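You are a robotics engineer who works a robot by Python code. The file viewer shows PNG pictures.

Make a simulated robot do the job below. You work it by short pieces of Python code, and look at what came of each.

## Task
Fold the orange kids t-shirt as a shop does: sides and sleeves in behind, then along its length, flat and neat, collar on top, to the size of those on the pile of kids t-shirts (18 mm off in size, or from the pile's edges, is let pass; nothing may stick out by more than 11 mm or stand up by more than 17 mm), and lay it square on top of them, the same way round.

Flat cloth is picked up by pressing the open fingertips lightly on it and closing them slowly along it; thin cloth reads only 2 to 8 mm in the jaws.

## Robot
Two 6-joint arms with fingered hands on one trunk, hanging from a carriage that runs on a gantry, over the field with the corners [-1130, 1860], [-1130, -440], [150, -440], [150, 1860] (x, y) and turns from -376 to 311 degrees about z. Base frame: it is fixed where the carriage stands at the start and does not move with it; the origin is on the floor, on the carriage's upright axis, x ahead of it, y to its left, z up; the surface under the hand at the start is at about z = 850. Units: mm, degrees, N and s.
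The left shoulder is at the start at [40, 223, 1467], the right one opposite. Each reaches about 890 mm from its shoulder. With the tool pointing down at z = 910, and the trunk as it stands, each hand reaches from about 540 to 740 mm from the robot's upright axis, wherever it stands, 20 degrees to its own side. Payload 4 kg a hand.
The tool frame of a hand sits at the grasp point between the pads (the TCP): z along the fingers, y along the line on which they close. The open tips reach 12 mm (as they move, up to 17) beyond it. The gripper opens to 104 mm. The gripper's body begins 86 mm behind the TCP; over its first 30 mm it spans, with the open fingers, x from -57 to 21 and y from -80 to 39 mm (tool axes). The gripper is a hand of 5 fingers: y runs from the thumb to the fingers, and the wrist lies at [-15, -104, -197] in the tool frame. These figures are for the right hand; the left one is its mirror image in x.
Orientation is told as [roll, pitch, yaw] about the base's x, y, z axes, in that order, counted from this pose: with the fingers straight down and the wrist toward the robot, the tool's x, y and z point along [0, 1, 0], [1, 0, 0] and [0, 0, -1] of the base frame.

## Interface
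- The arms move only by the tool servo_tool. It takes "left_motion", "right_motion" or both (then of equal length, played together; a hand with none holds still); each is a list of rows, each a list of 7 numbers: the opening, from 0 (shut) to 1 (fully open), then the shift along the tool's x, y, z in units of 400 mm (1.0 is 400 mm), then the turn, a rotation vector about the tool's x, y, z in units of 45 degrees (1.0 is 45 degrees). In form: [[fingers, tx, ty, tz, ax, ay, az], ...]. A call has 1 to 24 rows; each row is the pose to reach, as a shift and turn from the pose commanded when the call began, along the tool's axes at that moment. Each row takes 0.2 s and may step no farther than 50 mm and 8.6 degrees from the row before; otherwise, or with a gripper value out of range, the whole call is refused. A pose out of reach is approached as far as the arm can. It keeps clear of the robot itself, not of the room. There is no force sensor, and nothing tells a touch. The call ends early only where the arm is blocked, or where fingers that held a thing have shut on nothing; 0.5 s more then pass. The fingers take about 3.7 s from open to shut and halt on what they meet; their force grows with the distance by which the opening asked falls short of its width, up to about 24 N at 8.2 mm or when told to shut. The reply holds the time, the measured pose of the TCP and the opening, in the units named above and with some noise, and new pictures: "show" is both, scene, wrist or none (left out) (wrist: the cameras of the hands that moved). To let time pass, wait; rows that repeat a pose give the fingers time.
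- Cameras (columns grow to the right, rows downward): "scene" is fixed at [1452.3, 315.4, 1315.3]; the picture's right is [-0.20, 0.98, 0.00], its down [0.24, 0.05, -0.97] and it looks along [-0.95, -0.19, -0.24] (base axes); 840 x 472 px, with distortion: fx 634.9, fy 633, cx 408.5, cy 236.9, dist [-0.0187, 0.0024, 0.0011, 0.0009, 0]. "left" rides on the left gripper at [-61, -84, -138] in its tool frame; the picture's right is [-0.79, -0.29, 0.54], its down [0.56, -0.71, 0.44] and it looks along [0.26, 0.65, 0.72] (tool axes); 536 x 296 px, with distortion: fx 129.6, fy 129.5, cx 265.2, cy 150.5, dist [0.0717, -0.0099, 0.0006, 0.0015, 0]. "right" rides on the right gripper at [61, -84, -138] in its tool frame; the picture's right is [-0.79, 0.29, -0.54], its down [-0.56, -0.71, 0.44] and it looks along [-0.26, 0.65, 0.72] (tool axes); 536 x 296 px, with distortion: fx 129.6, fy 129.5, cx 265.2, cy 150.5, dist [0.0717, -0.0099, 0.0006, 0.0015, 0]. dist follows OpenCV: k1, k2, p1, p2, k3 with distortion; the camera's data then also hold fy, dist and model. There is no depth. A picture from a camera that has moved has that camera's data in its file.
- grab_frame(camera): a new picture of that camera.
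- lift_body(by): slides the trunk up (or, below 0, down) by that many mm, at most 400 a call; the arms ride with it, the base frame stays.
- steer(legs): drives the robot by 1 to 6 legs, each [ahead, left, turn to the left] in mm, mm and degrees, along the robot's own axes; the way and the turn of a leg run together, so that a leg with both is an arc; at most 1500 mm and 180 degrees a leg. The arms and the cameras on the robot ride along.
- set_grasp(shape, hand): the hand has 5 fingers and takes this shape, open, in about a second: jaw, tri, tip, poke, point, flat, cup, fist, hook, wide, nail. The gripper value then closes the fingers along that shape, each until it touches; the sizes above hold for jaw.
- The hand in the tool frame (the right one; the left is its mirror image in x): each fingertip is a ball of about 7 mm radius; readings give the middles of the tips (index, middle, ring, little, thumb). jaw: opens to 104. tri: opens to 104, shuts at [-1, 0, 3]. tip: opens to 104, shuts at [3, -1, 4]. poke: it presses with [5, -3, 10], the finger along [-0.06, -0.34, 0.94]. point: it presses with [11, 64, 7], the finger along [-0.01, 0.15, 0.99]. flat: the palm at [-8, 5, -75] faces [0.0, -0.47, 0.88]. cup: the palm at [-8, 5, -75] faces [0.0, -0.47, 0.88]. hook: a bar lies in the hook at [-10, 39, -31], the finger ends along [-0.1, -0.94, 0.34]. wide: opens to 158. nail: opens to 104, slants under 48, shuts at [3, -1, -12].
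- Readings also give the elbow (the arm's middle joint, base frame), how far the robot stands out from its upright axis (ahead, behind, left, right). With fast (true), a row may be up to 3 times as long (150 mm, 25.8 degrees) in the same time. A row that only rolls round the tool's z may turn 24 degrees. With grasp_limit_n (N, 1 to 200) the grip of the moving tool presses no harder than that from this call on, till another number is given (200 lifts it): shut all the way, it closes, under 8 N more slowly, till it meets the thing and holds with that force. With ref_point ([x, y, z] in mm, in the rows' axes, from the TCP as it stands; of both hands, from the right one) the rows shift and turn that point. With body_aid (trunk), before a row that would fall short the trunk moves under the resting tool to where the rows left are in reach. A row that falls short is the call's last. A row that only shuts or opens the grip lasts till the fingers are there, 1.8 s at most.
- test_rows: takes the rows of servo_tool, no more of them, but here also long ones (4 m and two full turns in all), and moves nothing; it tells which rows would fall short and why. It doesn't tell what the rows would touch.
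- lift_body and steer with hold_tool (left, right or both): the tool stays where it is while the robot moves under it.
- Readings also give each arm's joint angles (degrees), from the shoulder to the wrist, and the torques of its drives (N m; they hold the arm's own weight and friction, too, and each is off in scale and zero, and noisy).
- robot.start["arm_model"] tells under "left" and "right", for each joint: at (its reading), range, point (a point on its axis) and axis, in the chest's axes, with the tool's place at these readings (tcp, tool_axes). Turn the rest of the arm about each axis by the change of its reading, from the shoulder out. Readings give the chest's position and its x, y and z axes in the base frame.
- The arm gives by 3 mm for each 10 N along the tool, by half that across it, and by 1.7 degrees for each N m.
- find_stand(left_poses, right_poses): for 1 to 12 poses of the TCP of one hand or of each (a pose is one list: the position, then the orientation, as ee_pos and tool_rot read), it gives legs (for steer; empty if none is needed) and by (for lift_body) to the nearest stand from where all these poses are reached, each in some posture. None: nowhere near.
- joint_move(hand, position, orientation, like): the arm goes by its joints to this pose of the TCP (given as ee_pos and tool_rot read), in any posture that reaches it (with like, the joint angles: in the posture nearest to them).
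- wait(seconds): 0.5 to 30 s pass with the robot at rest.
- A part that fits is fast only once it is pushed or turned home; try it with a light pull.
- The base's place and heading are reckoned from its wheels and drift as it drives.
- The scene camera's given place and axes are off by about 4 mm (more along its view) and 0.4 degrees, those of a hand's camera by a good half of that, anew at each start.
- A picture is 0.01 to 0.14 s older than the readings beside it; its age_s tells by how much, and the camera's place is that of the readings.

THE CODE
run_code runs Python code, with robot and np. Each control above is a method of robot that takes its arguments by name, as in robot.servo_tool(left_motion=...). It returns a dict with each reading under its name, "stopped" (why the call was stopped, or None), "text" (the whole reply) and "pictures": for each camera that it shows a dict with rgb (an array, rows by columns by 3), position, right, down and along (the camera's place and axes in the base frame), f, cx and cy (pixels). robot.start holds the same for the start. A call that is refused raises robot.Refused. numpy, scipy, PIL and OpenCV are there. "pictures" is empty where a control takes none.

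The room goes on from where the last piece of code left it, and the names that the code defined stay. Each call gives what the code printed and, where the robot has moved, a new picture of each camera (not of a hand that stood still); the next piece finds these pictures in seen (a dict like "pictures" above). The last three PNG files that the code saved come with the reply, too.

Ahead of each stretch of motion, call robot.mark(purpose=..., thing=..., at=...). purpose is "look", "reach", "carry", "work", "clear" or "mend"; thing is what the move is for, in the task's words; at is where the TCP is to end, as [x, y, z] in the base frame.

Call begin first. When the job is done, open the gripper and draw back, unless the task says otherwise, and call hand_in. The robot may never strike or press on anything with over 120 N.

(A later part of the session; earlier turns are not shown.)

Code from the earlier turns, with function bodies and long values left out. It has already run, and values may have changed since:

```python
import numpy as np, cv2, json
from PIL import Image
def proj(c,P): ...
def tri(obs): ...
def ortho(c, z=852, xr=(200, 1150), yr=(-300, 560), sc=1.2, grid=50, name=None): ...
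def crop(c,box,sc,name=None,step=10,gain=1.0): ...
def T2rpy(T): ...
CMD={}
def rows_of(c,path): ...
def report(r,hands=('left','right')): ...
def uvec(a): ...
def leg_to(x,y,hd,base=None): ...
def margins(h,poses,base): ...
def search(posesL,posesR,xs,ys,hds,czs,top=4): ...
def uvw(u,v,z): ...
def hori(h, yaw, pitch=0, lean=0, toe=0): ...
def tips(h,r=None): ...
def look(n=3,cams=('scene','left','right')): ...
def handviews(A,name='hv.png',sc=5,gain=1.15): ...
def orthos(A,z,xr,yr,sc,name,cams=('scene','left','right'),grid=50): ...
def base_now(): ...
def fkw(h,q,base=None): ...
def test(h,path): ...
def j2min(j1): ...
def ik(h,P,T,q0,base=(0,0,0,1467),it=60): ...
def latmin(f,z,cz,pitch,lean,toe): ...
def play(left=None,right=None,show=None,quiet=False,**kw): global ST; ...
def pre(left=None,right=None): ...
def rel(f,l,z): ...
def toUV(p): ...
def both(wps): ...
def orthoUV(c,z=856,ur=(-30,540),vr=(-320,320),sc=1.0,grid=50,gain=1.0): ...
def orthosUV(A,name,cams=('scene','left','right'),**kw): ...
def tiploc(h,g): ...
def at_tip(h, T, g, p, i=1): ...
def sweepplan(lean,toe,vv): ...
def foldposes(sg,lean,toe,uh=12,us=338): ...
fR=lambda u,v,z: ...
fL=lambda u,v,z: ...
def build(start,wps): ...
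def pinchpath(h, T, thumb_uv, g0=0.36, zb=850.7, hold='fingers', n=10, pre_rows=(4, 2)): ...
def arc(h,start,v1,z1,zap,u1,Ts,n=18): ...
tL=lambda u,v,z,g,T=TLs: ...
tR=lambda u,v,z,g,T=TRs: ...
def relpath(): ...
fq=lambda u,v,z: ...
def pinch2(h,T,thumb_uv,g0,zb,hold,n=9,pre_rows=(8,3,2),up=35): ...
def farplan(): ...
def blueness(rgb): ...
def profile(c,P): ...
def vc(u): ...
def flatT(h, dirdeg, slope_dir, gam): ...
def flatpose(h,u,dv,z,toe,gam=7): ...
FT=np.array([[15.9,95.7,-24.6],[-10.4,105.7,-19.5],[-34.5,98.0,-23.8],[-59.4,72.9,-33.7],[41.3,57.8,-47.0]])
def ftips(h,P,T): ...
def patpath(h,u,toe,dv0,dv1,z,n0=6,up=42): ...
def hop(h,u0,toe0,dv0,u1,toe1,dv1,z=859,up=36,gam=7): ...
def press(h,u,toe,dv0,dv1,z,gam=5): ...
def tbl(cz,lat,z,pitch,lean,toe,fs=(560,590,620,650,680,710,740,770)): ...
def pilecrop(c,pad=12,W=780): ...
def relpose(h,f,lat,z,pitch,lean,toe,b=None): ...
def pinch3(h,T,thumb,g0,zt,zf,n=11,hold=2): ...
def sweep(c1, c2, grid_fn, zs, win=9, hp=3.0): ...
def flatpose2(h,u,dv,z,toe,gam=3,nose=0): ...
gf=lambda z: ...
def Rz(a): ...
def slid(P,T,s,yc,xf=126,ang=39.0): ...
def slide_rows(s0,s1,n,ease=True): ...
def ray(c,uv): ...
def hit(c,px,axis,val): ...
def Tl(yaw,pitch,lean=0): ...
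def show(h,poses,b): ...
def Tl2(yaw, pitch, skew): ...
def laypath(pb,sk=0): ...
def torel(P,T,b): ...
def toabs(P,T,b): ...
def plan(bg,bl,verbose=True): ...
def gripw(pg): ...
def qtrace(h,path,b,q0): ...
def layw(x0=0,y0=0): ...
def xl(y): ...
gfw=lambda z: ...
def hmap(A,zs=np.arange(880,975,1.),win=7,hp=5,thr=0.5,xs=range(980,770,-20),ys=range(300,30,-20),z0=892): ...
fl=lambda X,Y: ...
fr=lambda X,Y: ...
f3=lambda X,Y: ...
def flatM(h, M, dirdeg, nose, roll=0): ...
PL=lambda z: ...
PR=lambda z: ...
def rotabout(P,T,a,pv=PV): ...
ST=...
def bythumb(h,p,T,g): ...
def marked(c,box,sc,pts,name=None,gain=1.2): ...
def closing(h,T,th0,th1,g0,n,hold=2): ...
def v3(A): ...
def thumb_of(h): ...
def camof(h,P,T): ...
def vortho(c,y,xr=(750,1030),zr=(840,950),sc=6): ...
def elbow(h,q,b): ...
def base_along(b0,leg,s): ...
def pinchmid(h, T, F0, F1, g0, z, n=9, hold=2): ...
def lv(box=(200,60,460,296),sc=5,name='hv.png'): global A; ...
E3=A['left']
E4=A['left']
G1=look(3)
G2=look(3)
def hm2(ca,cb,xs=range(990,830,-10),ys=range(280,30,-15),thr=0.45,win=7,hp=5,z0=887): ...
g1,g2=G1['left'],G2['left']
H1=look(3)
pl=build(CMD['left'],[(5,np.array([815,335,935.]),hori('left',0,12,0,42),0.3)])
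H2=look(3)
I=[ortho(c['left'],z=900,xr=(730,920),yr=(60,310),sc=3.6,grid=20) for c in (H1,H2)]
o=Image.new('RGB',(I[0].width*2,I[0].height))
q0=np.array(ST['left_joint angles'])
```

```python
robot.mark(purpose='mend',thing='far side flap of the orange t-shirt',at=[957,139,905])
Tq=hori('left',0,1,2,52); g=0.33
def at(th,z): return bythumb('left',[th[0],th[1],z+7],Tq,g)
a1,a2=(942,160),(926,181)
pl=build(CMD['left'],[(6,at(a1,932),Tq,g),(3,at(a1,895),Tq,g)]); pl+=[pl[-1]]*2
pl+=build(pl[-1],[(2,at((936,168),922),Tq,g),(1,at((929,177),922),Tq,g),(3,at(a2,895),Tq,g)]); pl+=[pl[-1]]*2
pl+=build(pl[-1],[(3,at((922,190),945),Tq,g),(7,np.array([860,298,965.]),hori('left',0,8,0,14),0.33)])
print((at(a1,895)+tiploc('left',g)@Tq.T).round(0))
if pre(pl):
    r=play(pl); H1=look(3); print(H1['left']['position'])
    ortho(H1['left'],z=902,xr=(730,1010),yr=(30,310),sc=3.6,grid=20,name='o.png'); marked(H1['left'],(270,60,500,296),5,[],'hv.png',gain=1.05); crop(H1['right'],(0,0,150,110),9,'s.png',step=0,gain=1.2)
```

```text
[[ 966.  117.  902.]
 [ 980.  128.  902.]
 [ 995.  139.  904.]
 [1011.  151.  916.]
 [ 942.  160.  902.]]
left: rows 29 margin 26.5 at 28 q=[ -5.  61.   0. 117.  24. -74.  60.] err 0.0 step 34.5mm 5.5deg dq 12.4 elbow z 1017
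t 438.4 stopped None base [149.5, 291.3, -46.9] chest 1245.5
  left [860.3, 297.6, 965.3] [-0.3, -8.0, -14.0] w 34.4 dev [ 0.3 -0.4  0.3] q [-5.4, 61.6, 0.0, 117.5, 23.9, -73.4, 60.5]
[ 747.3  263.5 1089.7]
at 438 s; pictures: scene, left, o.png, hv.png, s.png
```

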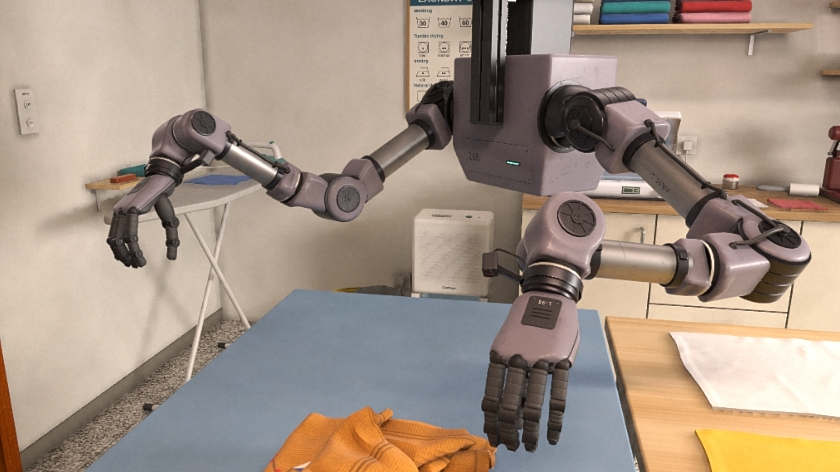

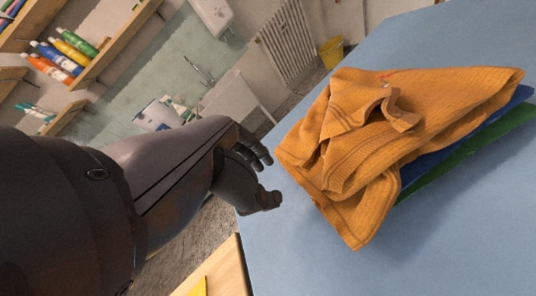

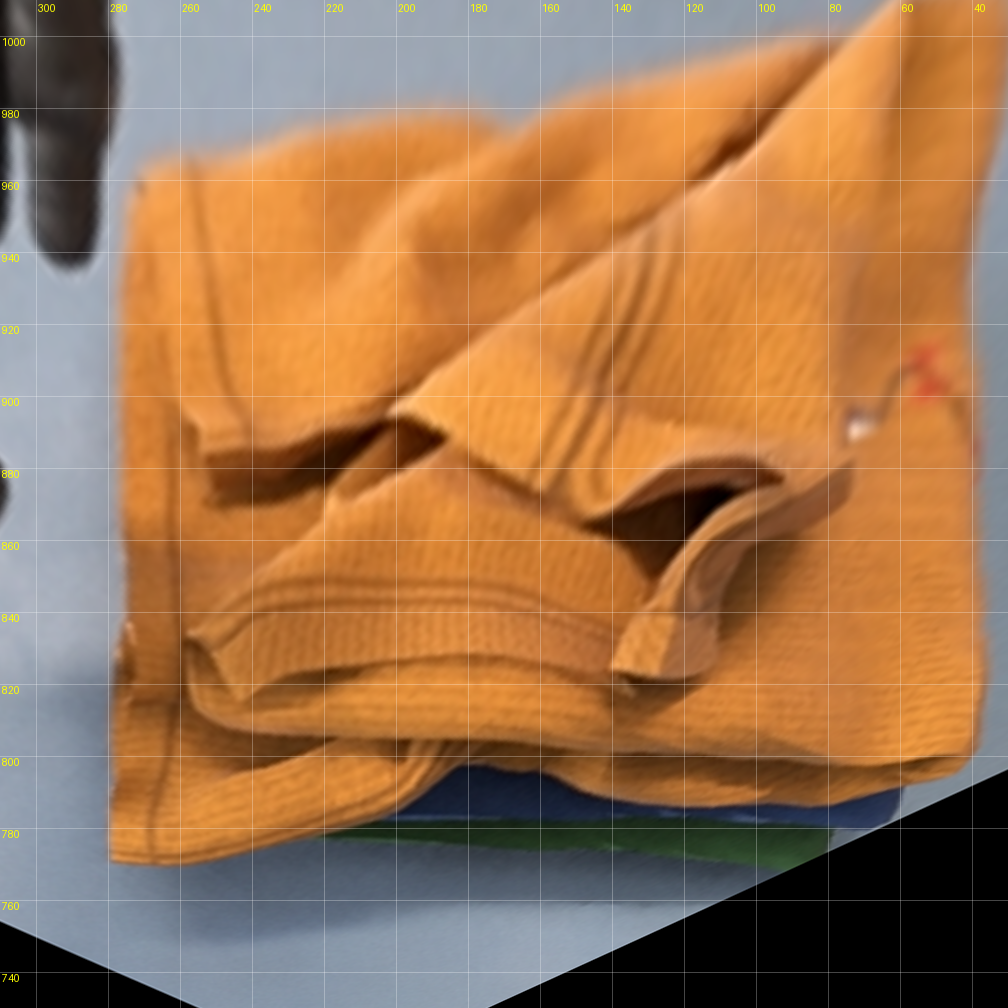

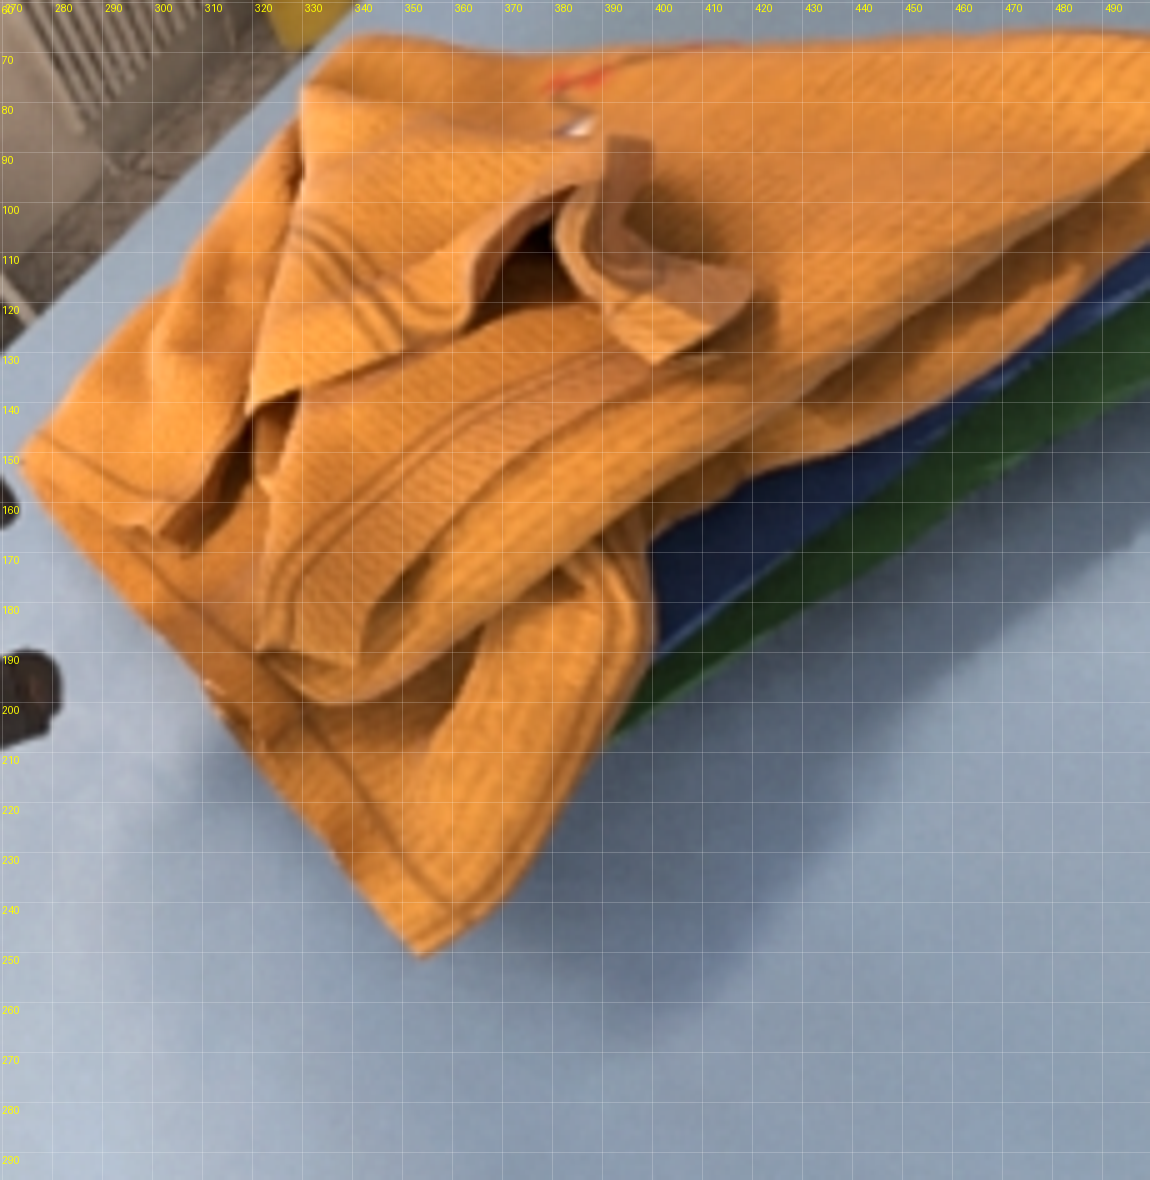

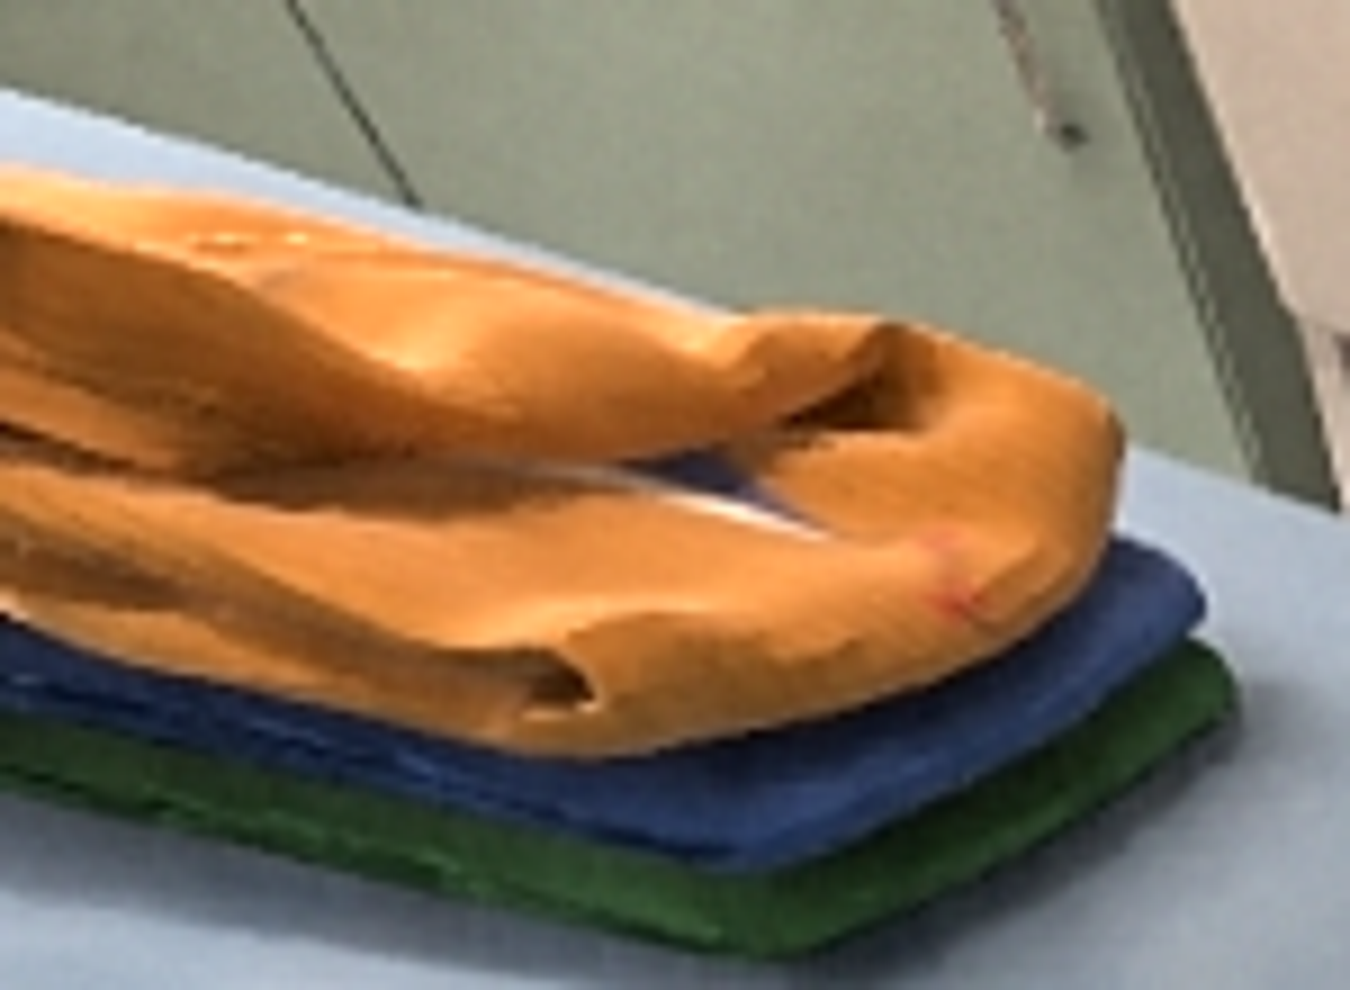

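```python
h1=H1['left']; S=H1['scene']
print(tri([(h1,(353.5,250.5)),(E4,(343,295))]), tri([(h1,(353.5,250.5)),(S,(496.5,445.5))]))
print('ear corner',tri([(h1,(391,87)),(S,(371.5,406.5))]),tri([(h1,(400,88)),(S,(371.5,406.5))]),tri([(h1,(400.5,132)),(S,(390,409))]))
q0=np.array(ST['left_joint angles']); g=0.33
def byfing(p,T,g,i=1): return np.array(p,float)-T@tiploc('left',g)[i]
for a in [(20,15,2),(15,15,2),(20,10,6),(15,8,6),(10,15,2)]:
    T=hori('left',0,*a); out=[]
    for p in [(750,263,925),(750,263,891),(785,263,891)]:
        P=byfing(p,T,g); q,e,mg=ik('left',P,T,q0,base_now()); out.append(f'{mg:.0f}/{e:.0f}/{elbow("left",q,base_now()).round(0)}')
    print(a,*out); print((P+tiploc('left',g)@T.T).round(0).tolist())
```

```text
(array([772.94034287, 279.54336486, 893.84726072]), [0.8622678707803973, 0.8622678707801855]) (array([772.47714666, 282.63127873, 889.23313084]), [3.0366181842868714, 3.036618184286838])
ear corner (array([835.24977773, 145.3410904 , 964.70883168]), [5.733097739048332, 5.733097739048295]) (array([829.66533416, 143.53870518, 961.85882776]), [6.18922563353866, 6.189225633538642]) (array([807.8086743 , 165.29502251, 943.07078568]), [1.5302546982797673, 1.5302546982796381])
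(20, 15, 2) 11/0/[387. 551. 934.] 16/0/[368. 550. 930.] 21/0/[407. 559. 941.]
[[783.0, 246.0, 895.0], [785.0, 263.0, 891.0], [787.0, 281.0, 890.0], [786.0, 304.0, 897.0], [738.0, 255.0, 878.0]]
(15, 15, 2) 10/0/[412. 556. 941.] 15/0/[389. 553. 935.] 19/0/[427. 562. 948.]
[[783.0, 246.0, 895.0], [785.0, 263.0, 891.0], [787.0, 281.0, 890.0], [786.0, 304.0, 897.0], [737.0, 255.0, 882.0]]
(20, 10, 6) 11/0/[388. 542. 930.] 16/0/[369. 542. 927.] 21/0/[409. 552. 938.]
[[782.0, 246.0, 893.0], [785.0, 263.0, 891.0], [788.0, 281.0, 891.0], [787.0, 304.0, 900.0], [738.0, 258.0, 877.0]]
(15, 8, 6) 11/0/[407. 528. 928.] 15/0/[386. 529. 924.] 20/0/[425. 540. 937.]
[[783.0, 246.0, 893.0], [785.0, 263.0, 891.0], [787.0, 281.0, 892.0], [788.0, 303.0, 901.0], [737.0, 258.0, 881.0]]
(10, 15, 2) 9/0/[438. 563. 952.] 14/0/[413. 558. 942.] 18/0/[449. 566. 957.]
[[784.0, 246.0, 895.0], [785.0, 263.0, 891.0], [787.0, 281.0, 890.0], [787.0, 304.0, 897.0], [736.0, 255.0, 886.0]]
at 438 s; pictures: none, as the robot has not moved
```

```python
robot.mark(purpose='mend',thing='near hem corner of the orange t-shirt',at=[762,259,888])
Tq=hori('left',0,20,14,2)
pl=build(CMD['left'],[(6,byfing((760,268,945),Tq,g),Tq,g),(4,byfing((754,264,892),Tq,g),Tq,g)])
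pl+=build(pl[-1],[(6,byfing((785,264,891),Tq,g),Tq,g)]); pl+=[pl[-1]]*2
if pre(pl):
    r=play(pl); A=look(3); print(tips('left').round(0)); crop(A['left'],(220,90,420,260),6,'hv.png',step=0,gain=1.15); crop(A['scene'],(380,390,540,472),9,'s.png',step=0,gain=1.15)
```

```text
left: rows 18 margin 9.6 at 4 q=[-15.  33.   0. 134. -10. -78.  65.] err 0.0 step 28.9mm 3.3deg dq 10.4 elbow z 929
t 442.2 stopped None base [149.5, 291.3, -46.9] chest 1245.5
  left [760.4, 256.8, 888.8] [-13.9, -19.9, -1.9] w 34.4 dev [0.3 1.  0.4] q [-16.1, 25.8, 0.0, 123.3, -18.0, -63.7, 67.0]
[[784. 247. 895.]
 [785. 265. 891.]
 [787. 283. 891.]
 [785. 305. 897.]
 [738. 256. 878.]]
at 442 s; pictures: scene, left, hv.png, s.png
```

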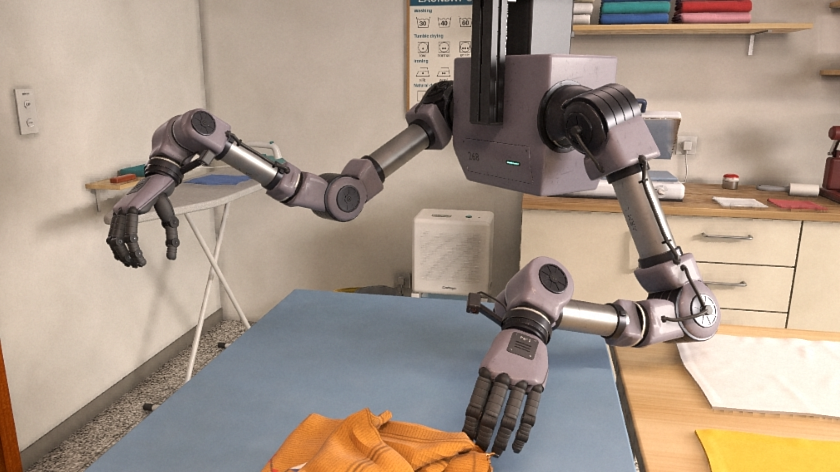

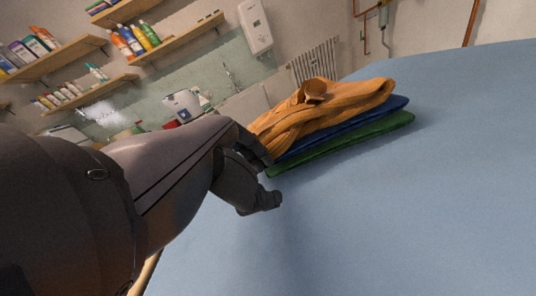

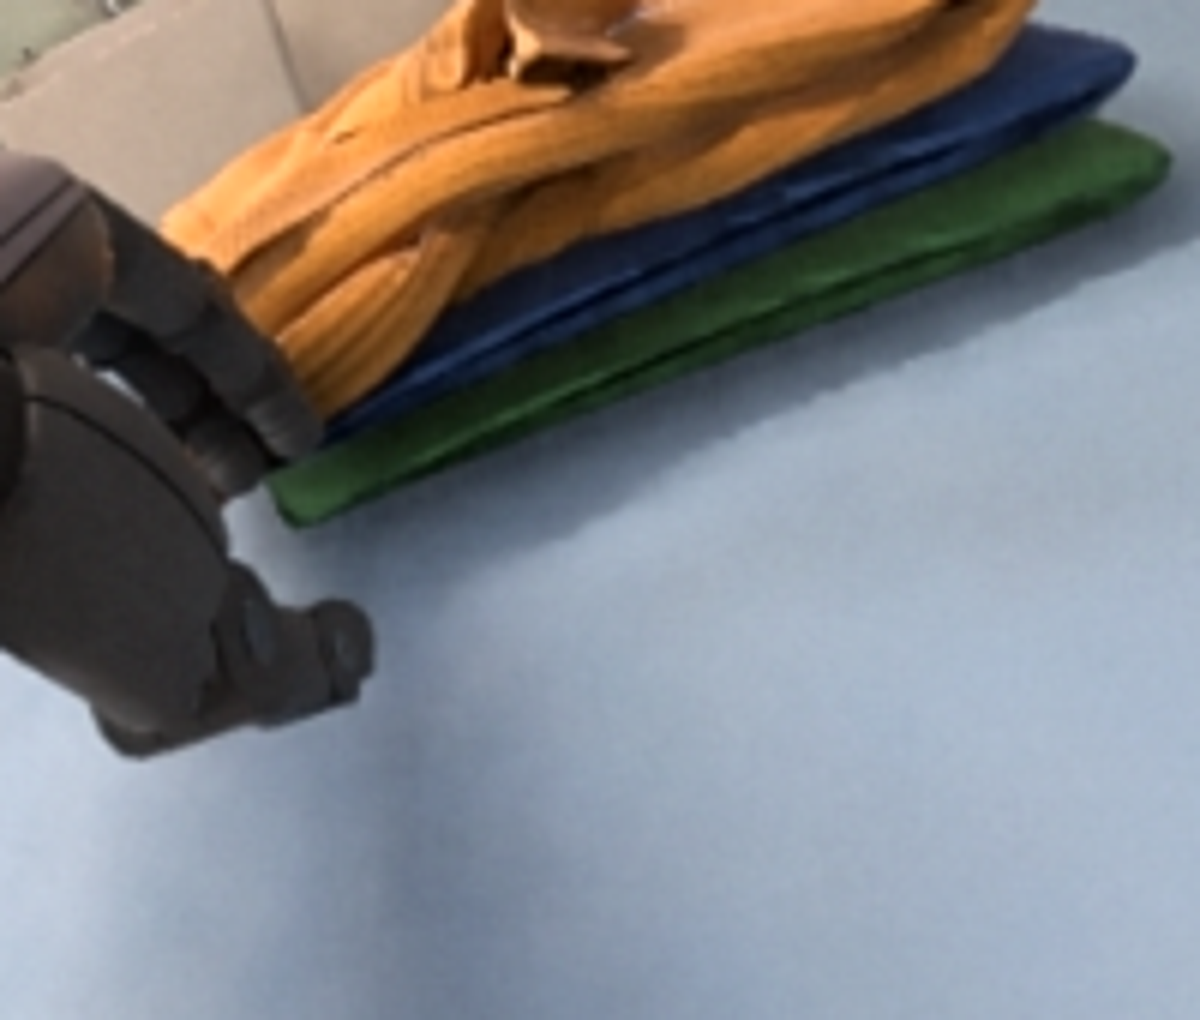

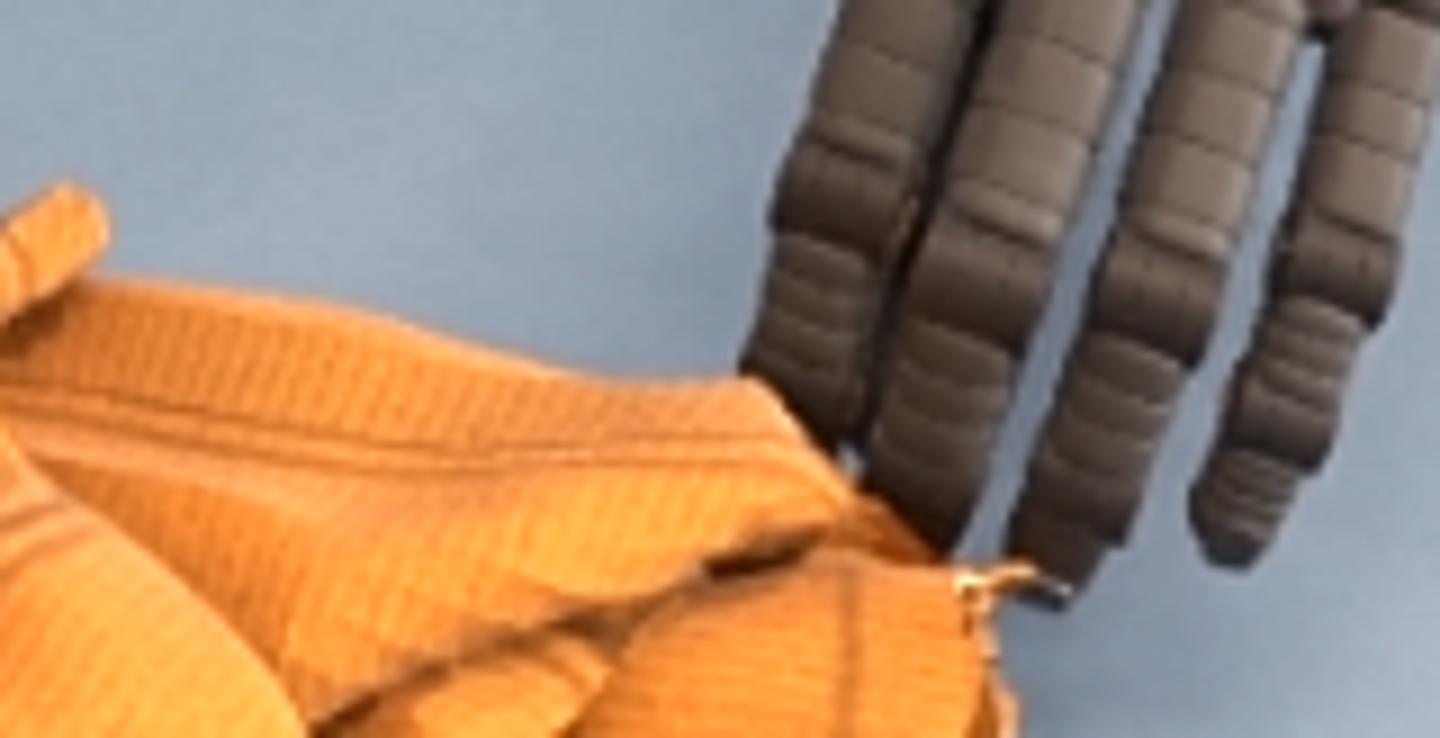

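```python
robot.mark(purpose='mend',thing='far shoulder of the orange t-shirt',at=[840,135,950])
pl=build(CMD['left'],[(2,byfing((770,264,894),Tq,g),Tq,g),(3,byfing((770,262,945),Tq,g),Tq,g),(5,np.array([838,262,995.]),hori('left',0,12,0,14),0.33)])
if pre(pl):
    r=play(pl); H2=look(3); print(H2['left']['position'])
    ortho(H2['left'],z=902,xr=(730,1010),yr=(30,310),sc=3.6,grid=20,name='o.png'); marked(H2['left'],(270,90,440,260),7,[],'hv.png',gain=1.05); marked(H2['scene'],(300,390,520,472),7,[],'s.png',gain=1.05)
```

```text
left: rows 10 margin 10.8 at 5 q=[-11.  31.   0. 133. -10. -79.  61.] err 0.0 step 28.2mm 3.5deg dq 7.2 elbow z 934
t 444.8 stopped None base [149.5, 291.3, -46.9] chest 1245.5
  left [838.5, 263.4, 995.5] [0.0, -11.7, -14.1] w 34.4 dev [0.5 1.4 0.5] q [4.7, 47.1, 0.0, 122.1, 14.1, -85.9, 50.6]
[ 717.8  230.7 1112.8]
at 445 s; pictures: scene, left, o.png, hv.png, s.png
```

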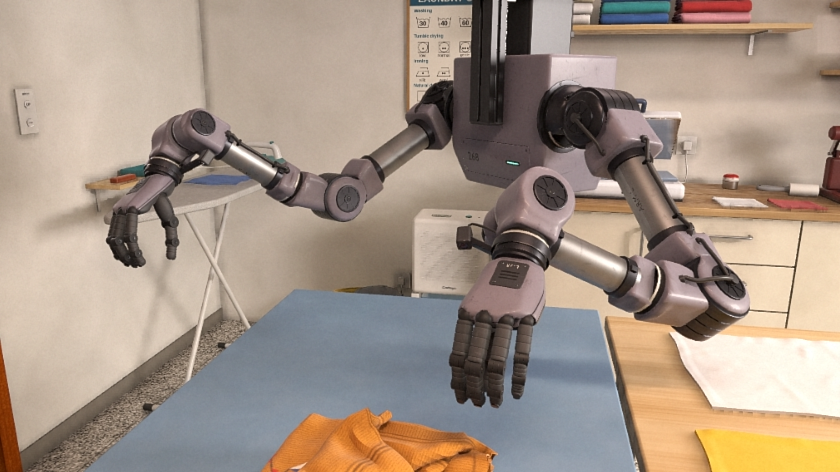

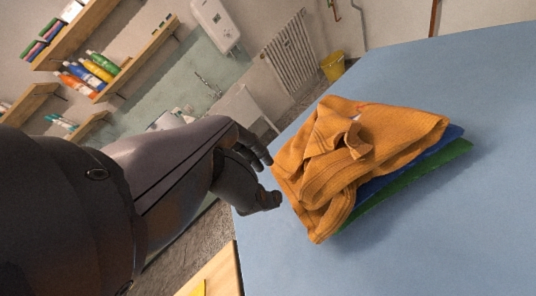

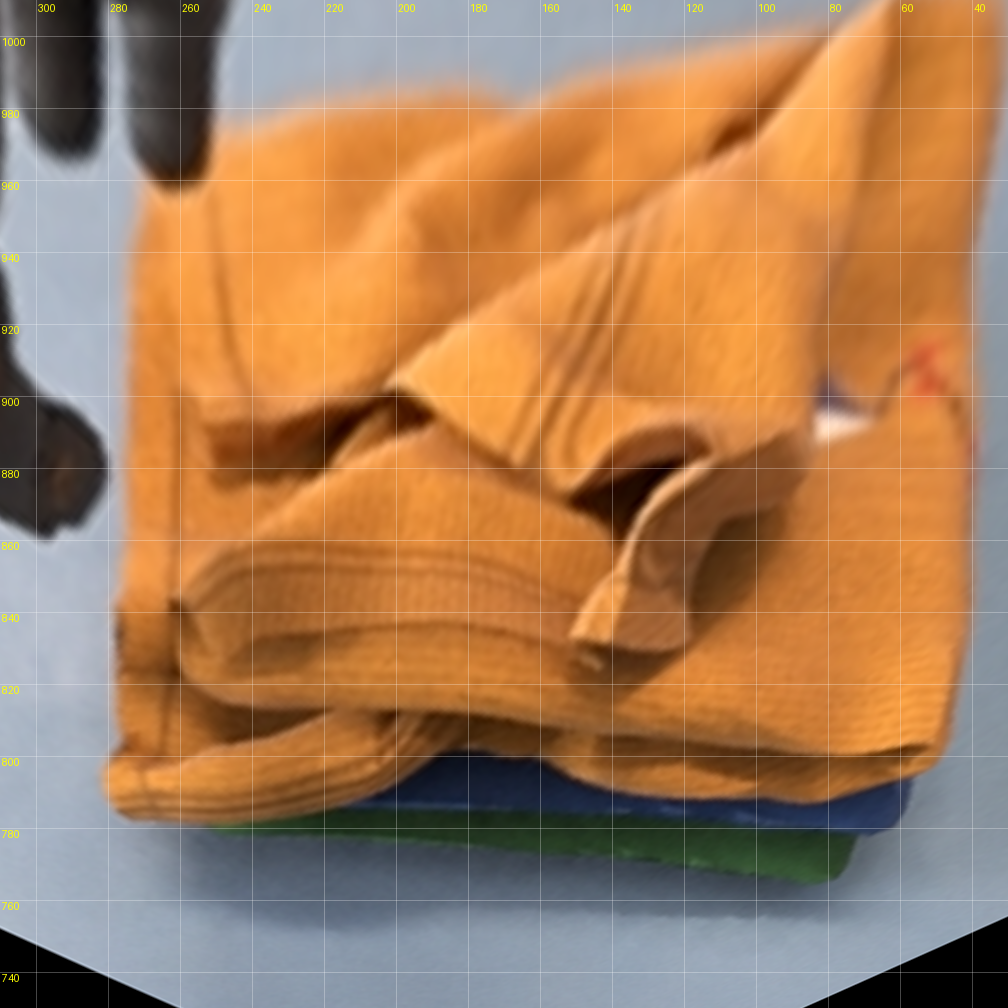

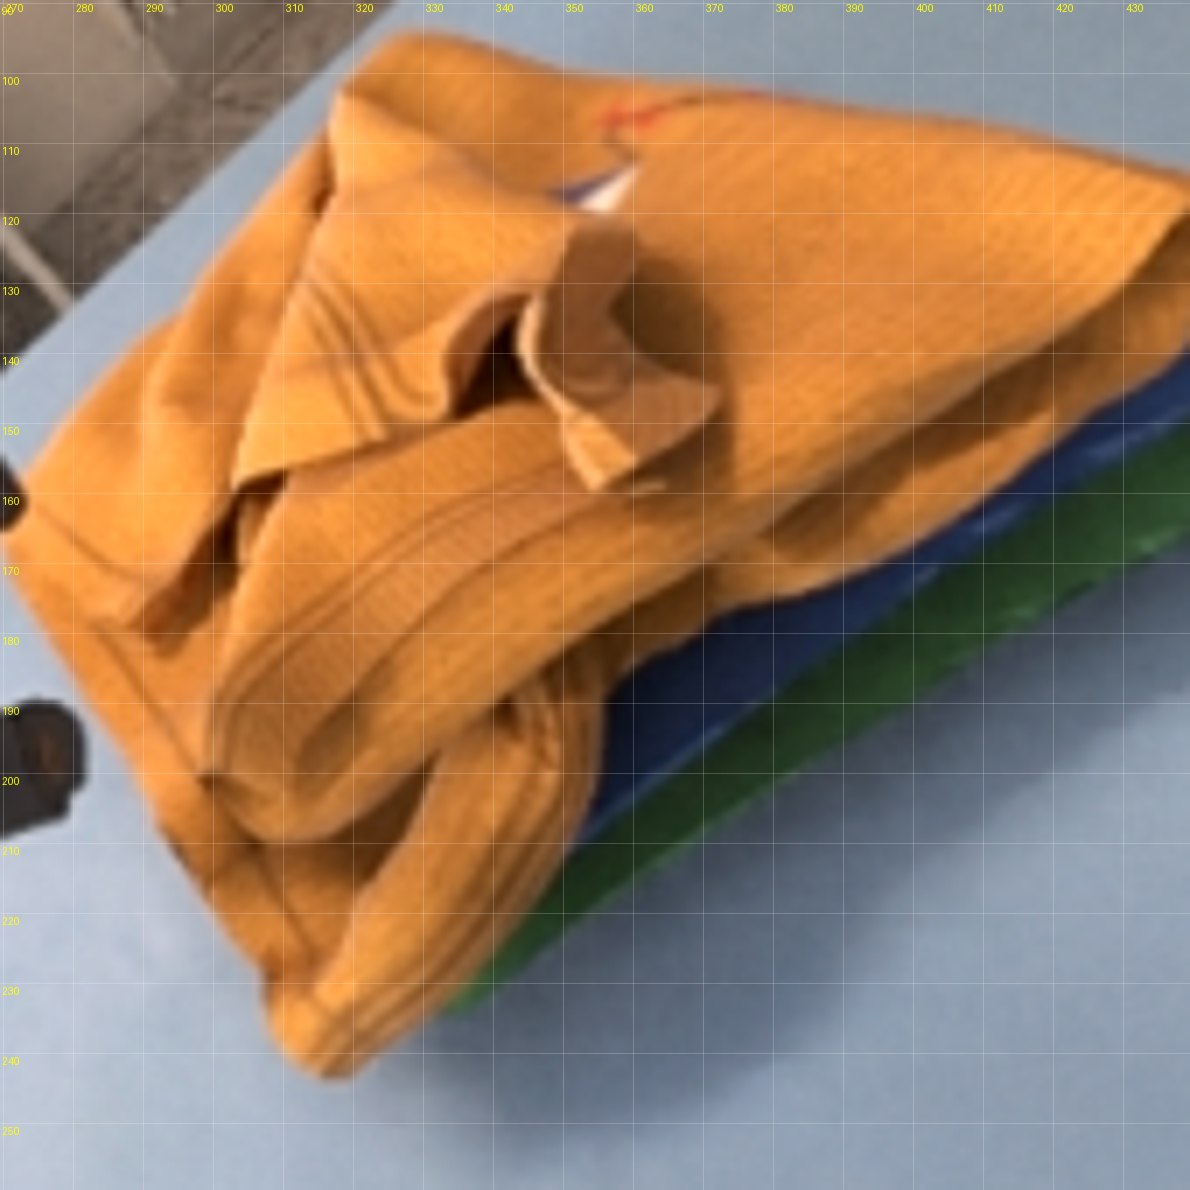

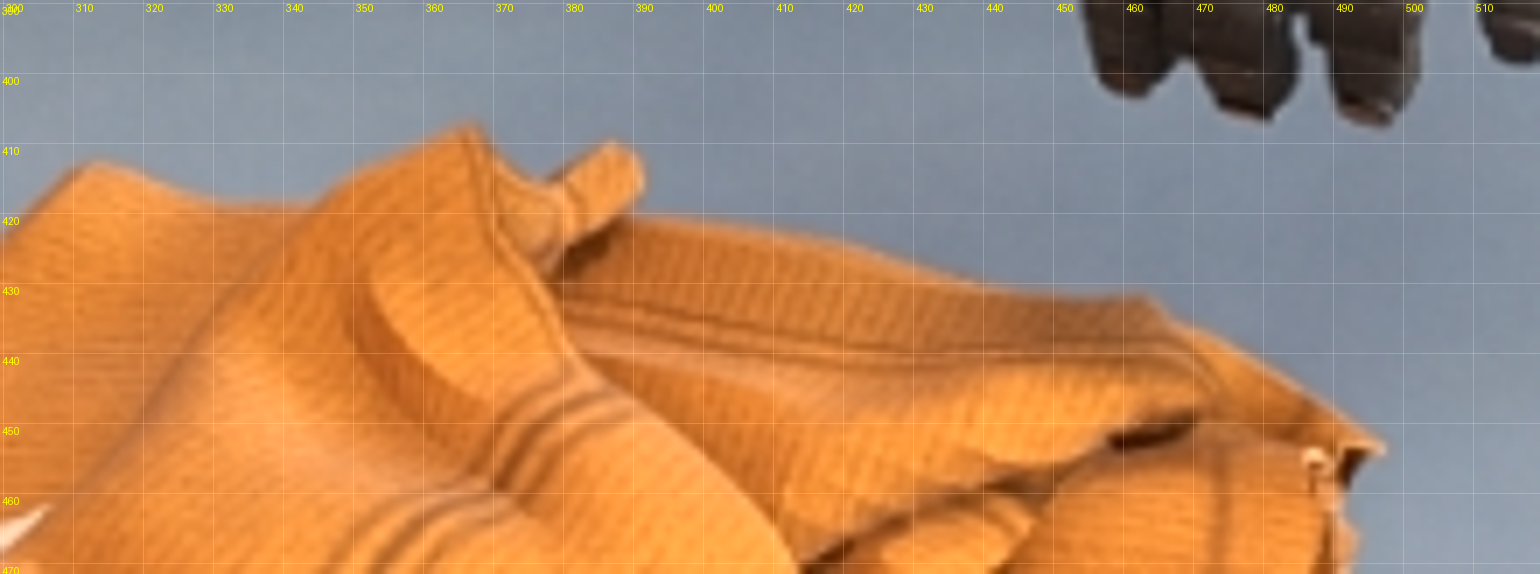

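```python
h2=H2['left']; S=H2['scene']; hA=A['left']
marked(hA,(290,65,345,115),18,[],'o.png',gain=1.2)
for nm,obs in [('corner',[(h2,(351.5,122)),(h1,(391,87)),(S,(366.5,407))]),('corner hands',[(h2,(351.5,122)),(h1,(391,87)),(E3,(405.5,79))]),('edge',[(h2,(360,122)),(h1,(400,88)),(E3,(420,83))]),('collar pt',[(h2,(354.5,159)),(h1,(400.5,132)),(S,(388,410))]),('collar pt hands',[(h2,(354.5,159)),(h1,(400.5,132)),(E3,(416,150.5))]),('rib',[(h2,(372.5,145)),(h1,(420,116))])]:
    p,e=tri(obs); print(nm,p.round(0),np.round(e,1))
print([proj(S,t).round(0) for t in tips('left')])
for uv in [(366.5,407),(355,412),(345,418),(333,433),(376,415)]: print(uv,[hit(S,uv,0,x).round(0) for x in (835,850,865)])
```

```text
corner [837. 139. 964.] [5.8 1.2 6.9]
corner hands [848. 124. 951.] [2.1 1.4 1.4]
edge [848. 111. 937.] [2.5 1.5 2.2]
collar pt [810. 165. 942.] [2.  2.3 2.8]
collar pt hands [808. 169. 946.] [1.9 1.1 1.2]
rib [815. 135. 931.] [2. 2.]
[array([459., 397.]), array([476., 400.]), array([493., 401.]), array([513., 393.]), array([482., 386.])]
(366.5, 407) [array([835., 144., 959.]), array([850., 148., 968.]), array([865., 152., 976.])]
(355, 412) [array([835., 130., 951.]), array([850., 135., 960.]), array([865., 139., 969.])]
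(345, 418) [array([835., 118., 942.]), array([850., 123., 952.]), array([865., 128., 961.])]
(333, 433) [array([835., 103., 922.]), array([850., 109., 931.]), array([865., 114., 941.])]
(376, 415) [array([835., 154., 950.]), array([850., 158., 959.]), array([865., 162., 968.])]
at 445 s; pictures: o.png
```

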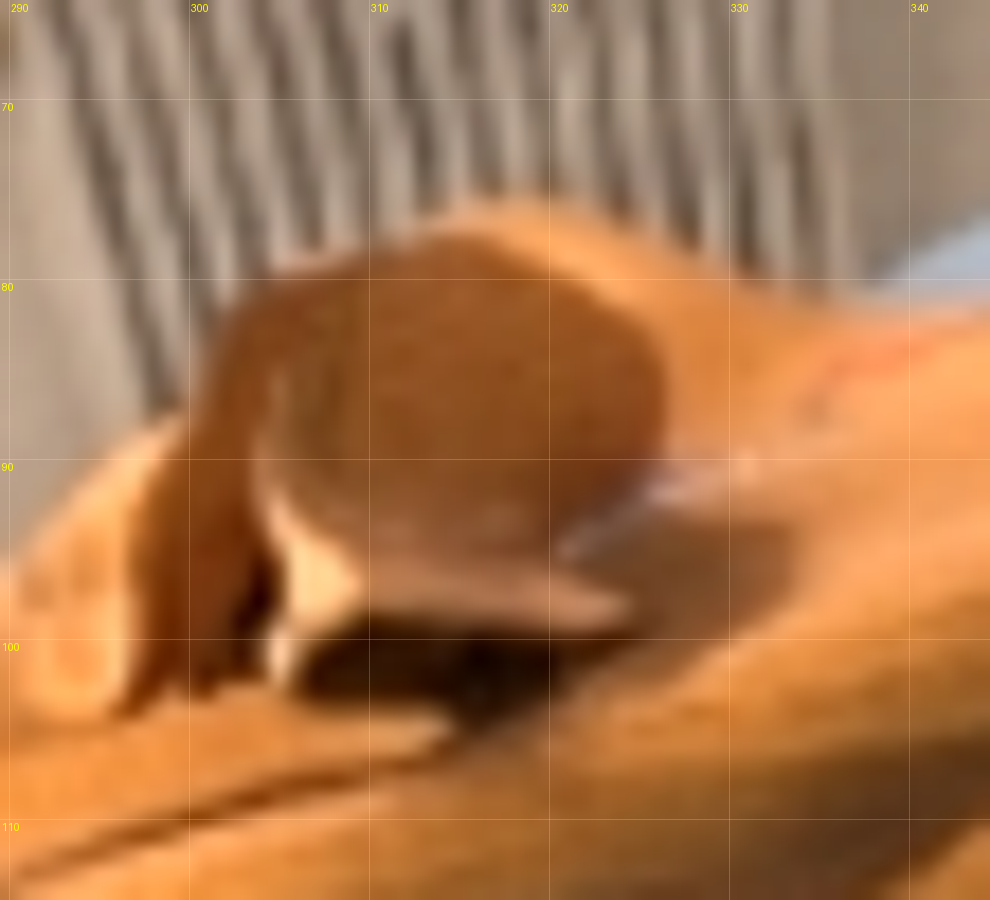

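```python
for nm,obs in [('corner',[(h2,(346,131)),(h1,(385,96)),(hA,(305,79)),(S,(366.5,407))]),('far edge',[(h2,(351.5,122)),(h1,(391,87)),(hA,(316,77.5))]),('far edge2',[(h2,(360,123)),(h1,(400,88)),(hA,(326,84))]),('valley',[(h2,(345,142)),(h1,(383,108)),(hA,(304,90))])]:
    p,e=tri(obs); print(nm,p.round(0),np.round(e,1))
q0=np.array(ST['left_joint angles'])
for P,a in [((848,135,948),(15,0,5)),((848,135,948),(15,-10,5)),((848,135,948),(20,0,15)),((848,135,948),(5,0,0)),((900,185,995),(10,0,8)),((965,248,915),(5,0,6))]:
    q,e,mg=ik('left',np.array(P,float),hori('left',0,*a),q0,base_now()); print(P,a,round(mg),round(e),q.round(0),elbow('left',q,base_now()).round(0))
```

```text
corner [837. 144. 960.] [0.7 0.4 0.9 0.5]
far edge [848. 123. 951.] [1.7 1.5 0.2]
far edge2 [850. 109. 935.] [2.  1.7 0.6]
valley [836. 151. 947.] [1.6 2.  0.7]
(848, 135, 948) (15, 0, 5) 21 0 [ 24.   7.   0.  98. -25. -80.  36.] [482. 320. 946.]
(848, 135, 948) (15, -10, 5) 18 0 [ 27.   3.   0.  91. -36. -82.  32.] [477. 290. 955.]
(848, 135, 948) (20, 0, 15) 22 0 [ 19.  11.   0. 103. -18. -72.  31.] [476. 354. 935.]
(848, 135, 948) (5, 0, 0) 24 0 [ 30.   8.   0.  92. -21. -91.  38.] [508. 301. 967.]
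(900, 185, 995) (10, 0, 8) 27 0 [ 30.  22.   0.  97.  -5. -88.  33.] [558. 366. 985.]
(965, 248, 915) (5, 0, 6) 40 0 [ 28.  32.   0.  80.   6. -75.  35.] [ 580.  415. 1001.]
at 445 s; pictures: none, as the robot has not moved
```

```python
Tp=hori('left',0,12,0,8); g0=0.28
t0=np.array([822,137,944.]); t1=np.array([838,135,943.])
P0=bythumb('left',t0,Tp,g0); print((P0+tiploc('left',g0)@Tp.T).round(0))
pl=build(CMD['left'],[(6,P0+[0,4,36],Tp,g0),(3,P0,Tp,g0)])+closing('left',Tp,t0,t1,g0,7,hold=2)
if pre(pl): r=play(pl)
print(tips('left').round(0)); A=look(3); crop(A['left'],(220,90,420,260),6,'hv.png',step=0,gain=1.15); crop(A['scene'],(300,370,460,472),8,'s.png',step=0,gain=1.15)
```

```text
[[863. 124. 952.]
 [865. 141. 952.]
 [868. 159. 956.]
 [869. 179. 968.]
 [822. 137. 944.]]
left: rows 18 margin 22.1 at 13 q=[ 25.   8.   0.  99. -20. -83.  33.] err 0.0 step 27.4mm 1.0deg dq 8.9 elbow z 949
t 449.9 stopped None base [149.5, 291.3, -46.9] chest 1245.5
  left [847.0, 135.1, 947.6] [-0.1, -11.9, -8.2] w 5.9 dev [0.5 1.3 0.1] q [24.8, 9.2, 0.0, 98.3, -19.5, -83.0, 33.3]
[[856. 128. 945.]
 [860. 143. 947.]
 [856. 159. 948.]
 [858. 179. 961.]
 [842. 135. 945.]]
at 450 s; pictures: scene, left, hv.png, s.png
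```

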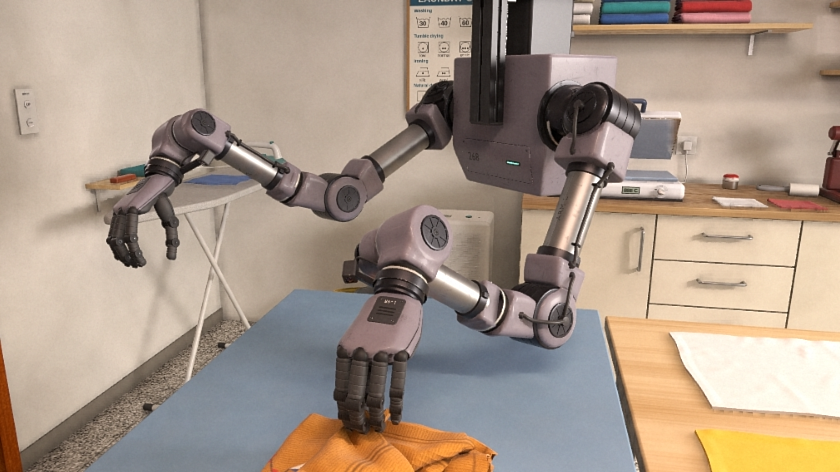

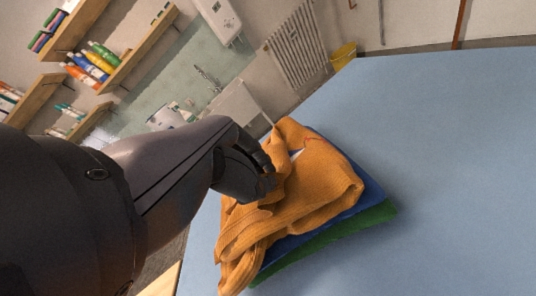

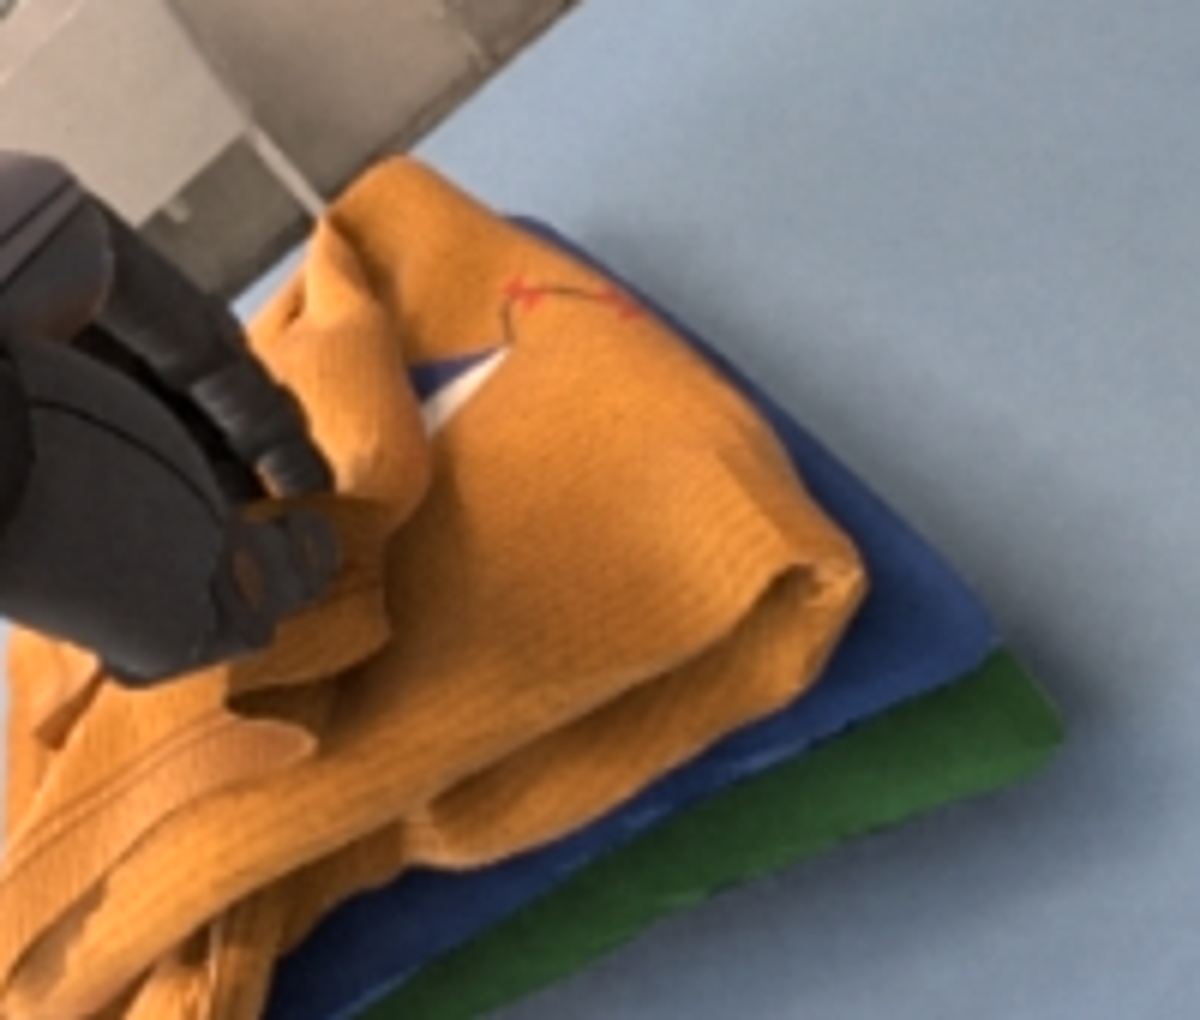

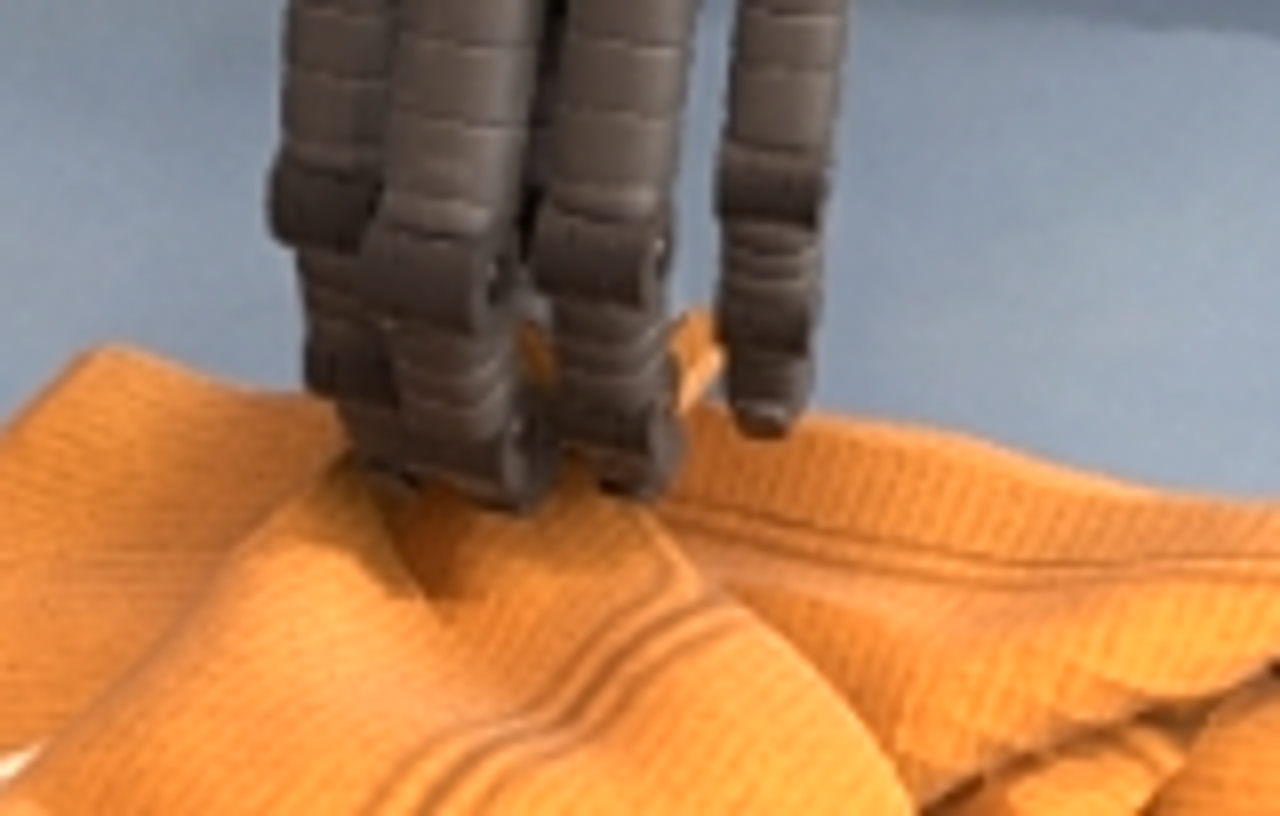

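```python
robot.mark(purpose='mend',thing='far shoulder of the orange t-shirt',at=[963,246,914])
pl=build(CMD['left'],[(3,np.array([868,156,984.]),Tp,0),(3,np.array([912,196,994.]),hori('left',0,10,0,8),0),(3,np.array([948,232,962.]),hori('left',0,6,0,6),0),(3,np.array([960,244,928.]),hori('left',0,3,0,6),0)])
if pre(pl): r=play(pl)
A=look(3); print(A['left']['position']); ortho(A['left'],z=912,xr=(780,1020),yr=(30,310),sc=3.6,grid=20,name='o.png'); crop(A['left'],(220,10,536,296),4,'hv.png',step=0,gain=1.1); crop(A['right'],(0,0,150,110),9,'s.png',step=0,gain=1.2)
```

```text
left: rows 12 margin 24.4 at 0 q=[ 26.  10.   0.  99. -19. -84.  33.] err 0.0 step 22.6mm 1.5deg dq 4.1 elbow z 954
t 452.7 stopped None base [149.5, 291.3, -46.9] chest 1245.5
  left [960.3, 244.7, 928.1] [-0.1, -2.9, -6.2] w 4.8 dev [0.3 0.7 0.1] q [29.8, 31.8, 0.0, 80.9, 7.1, -78.6, 33.5]
[ 864.2  193.5 1060.9]
at 453 s; pictures: scene, left, o.png, hv.png, s.png
```

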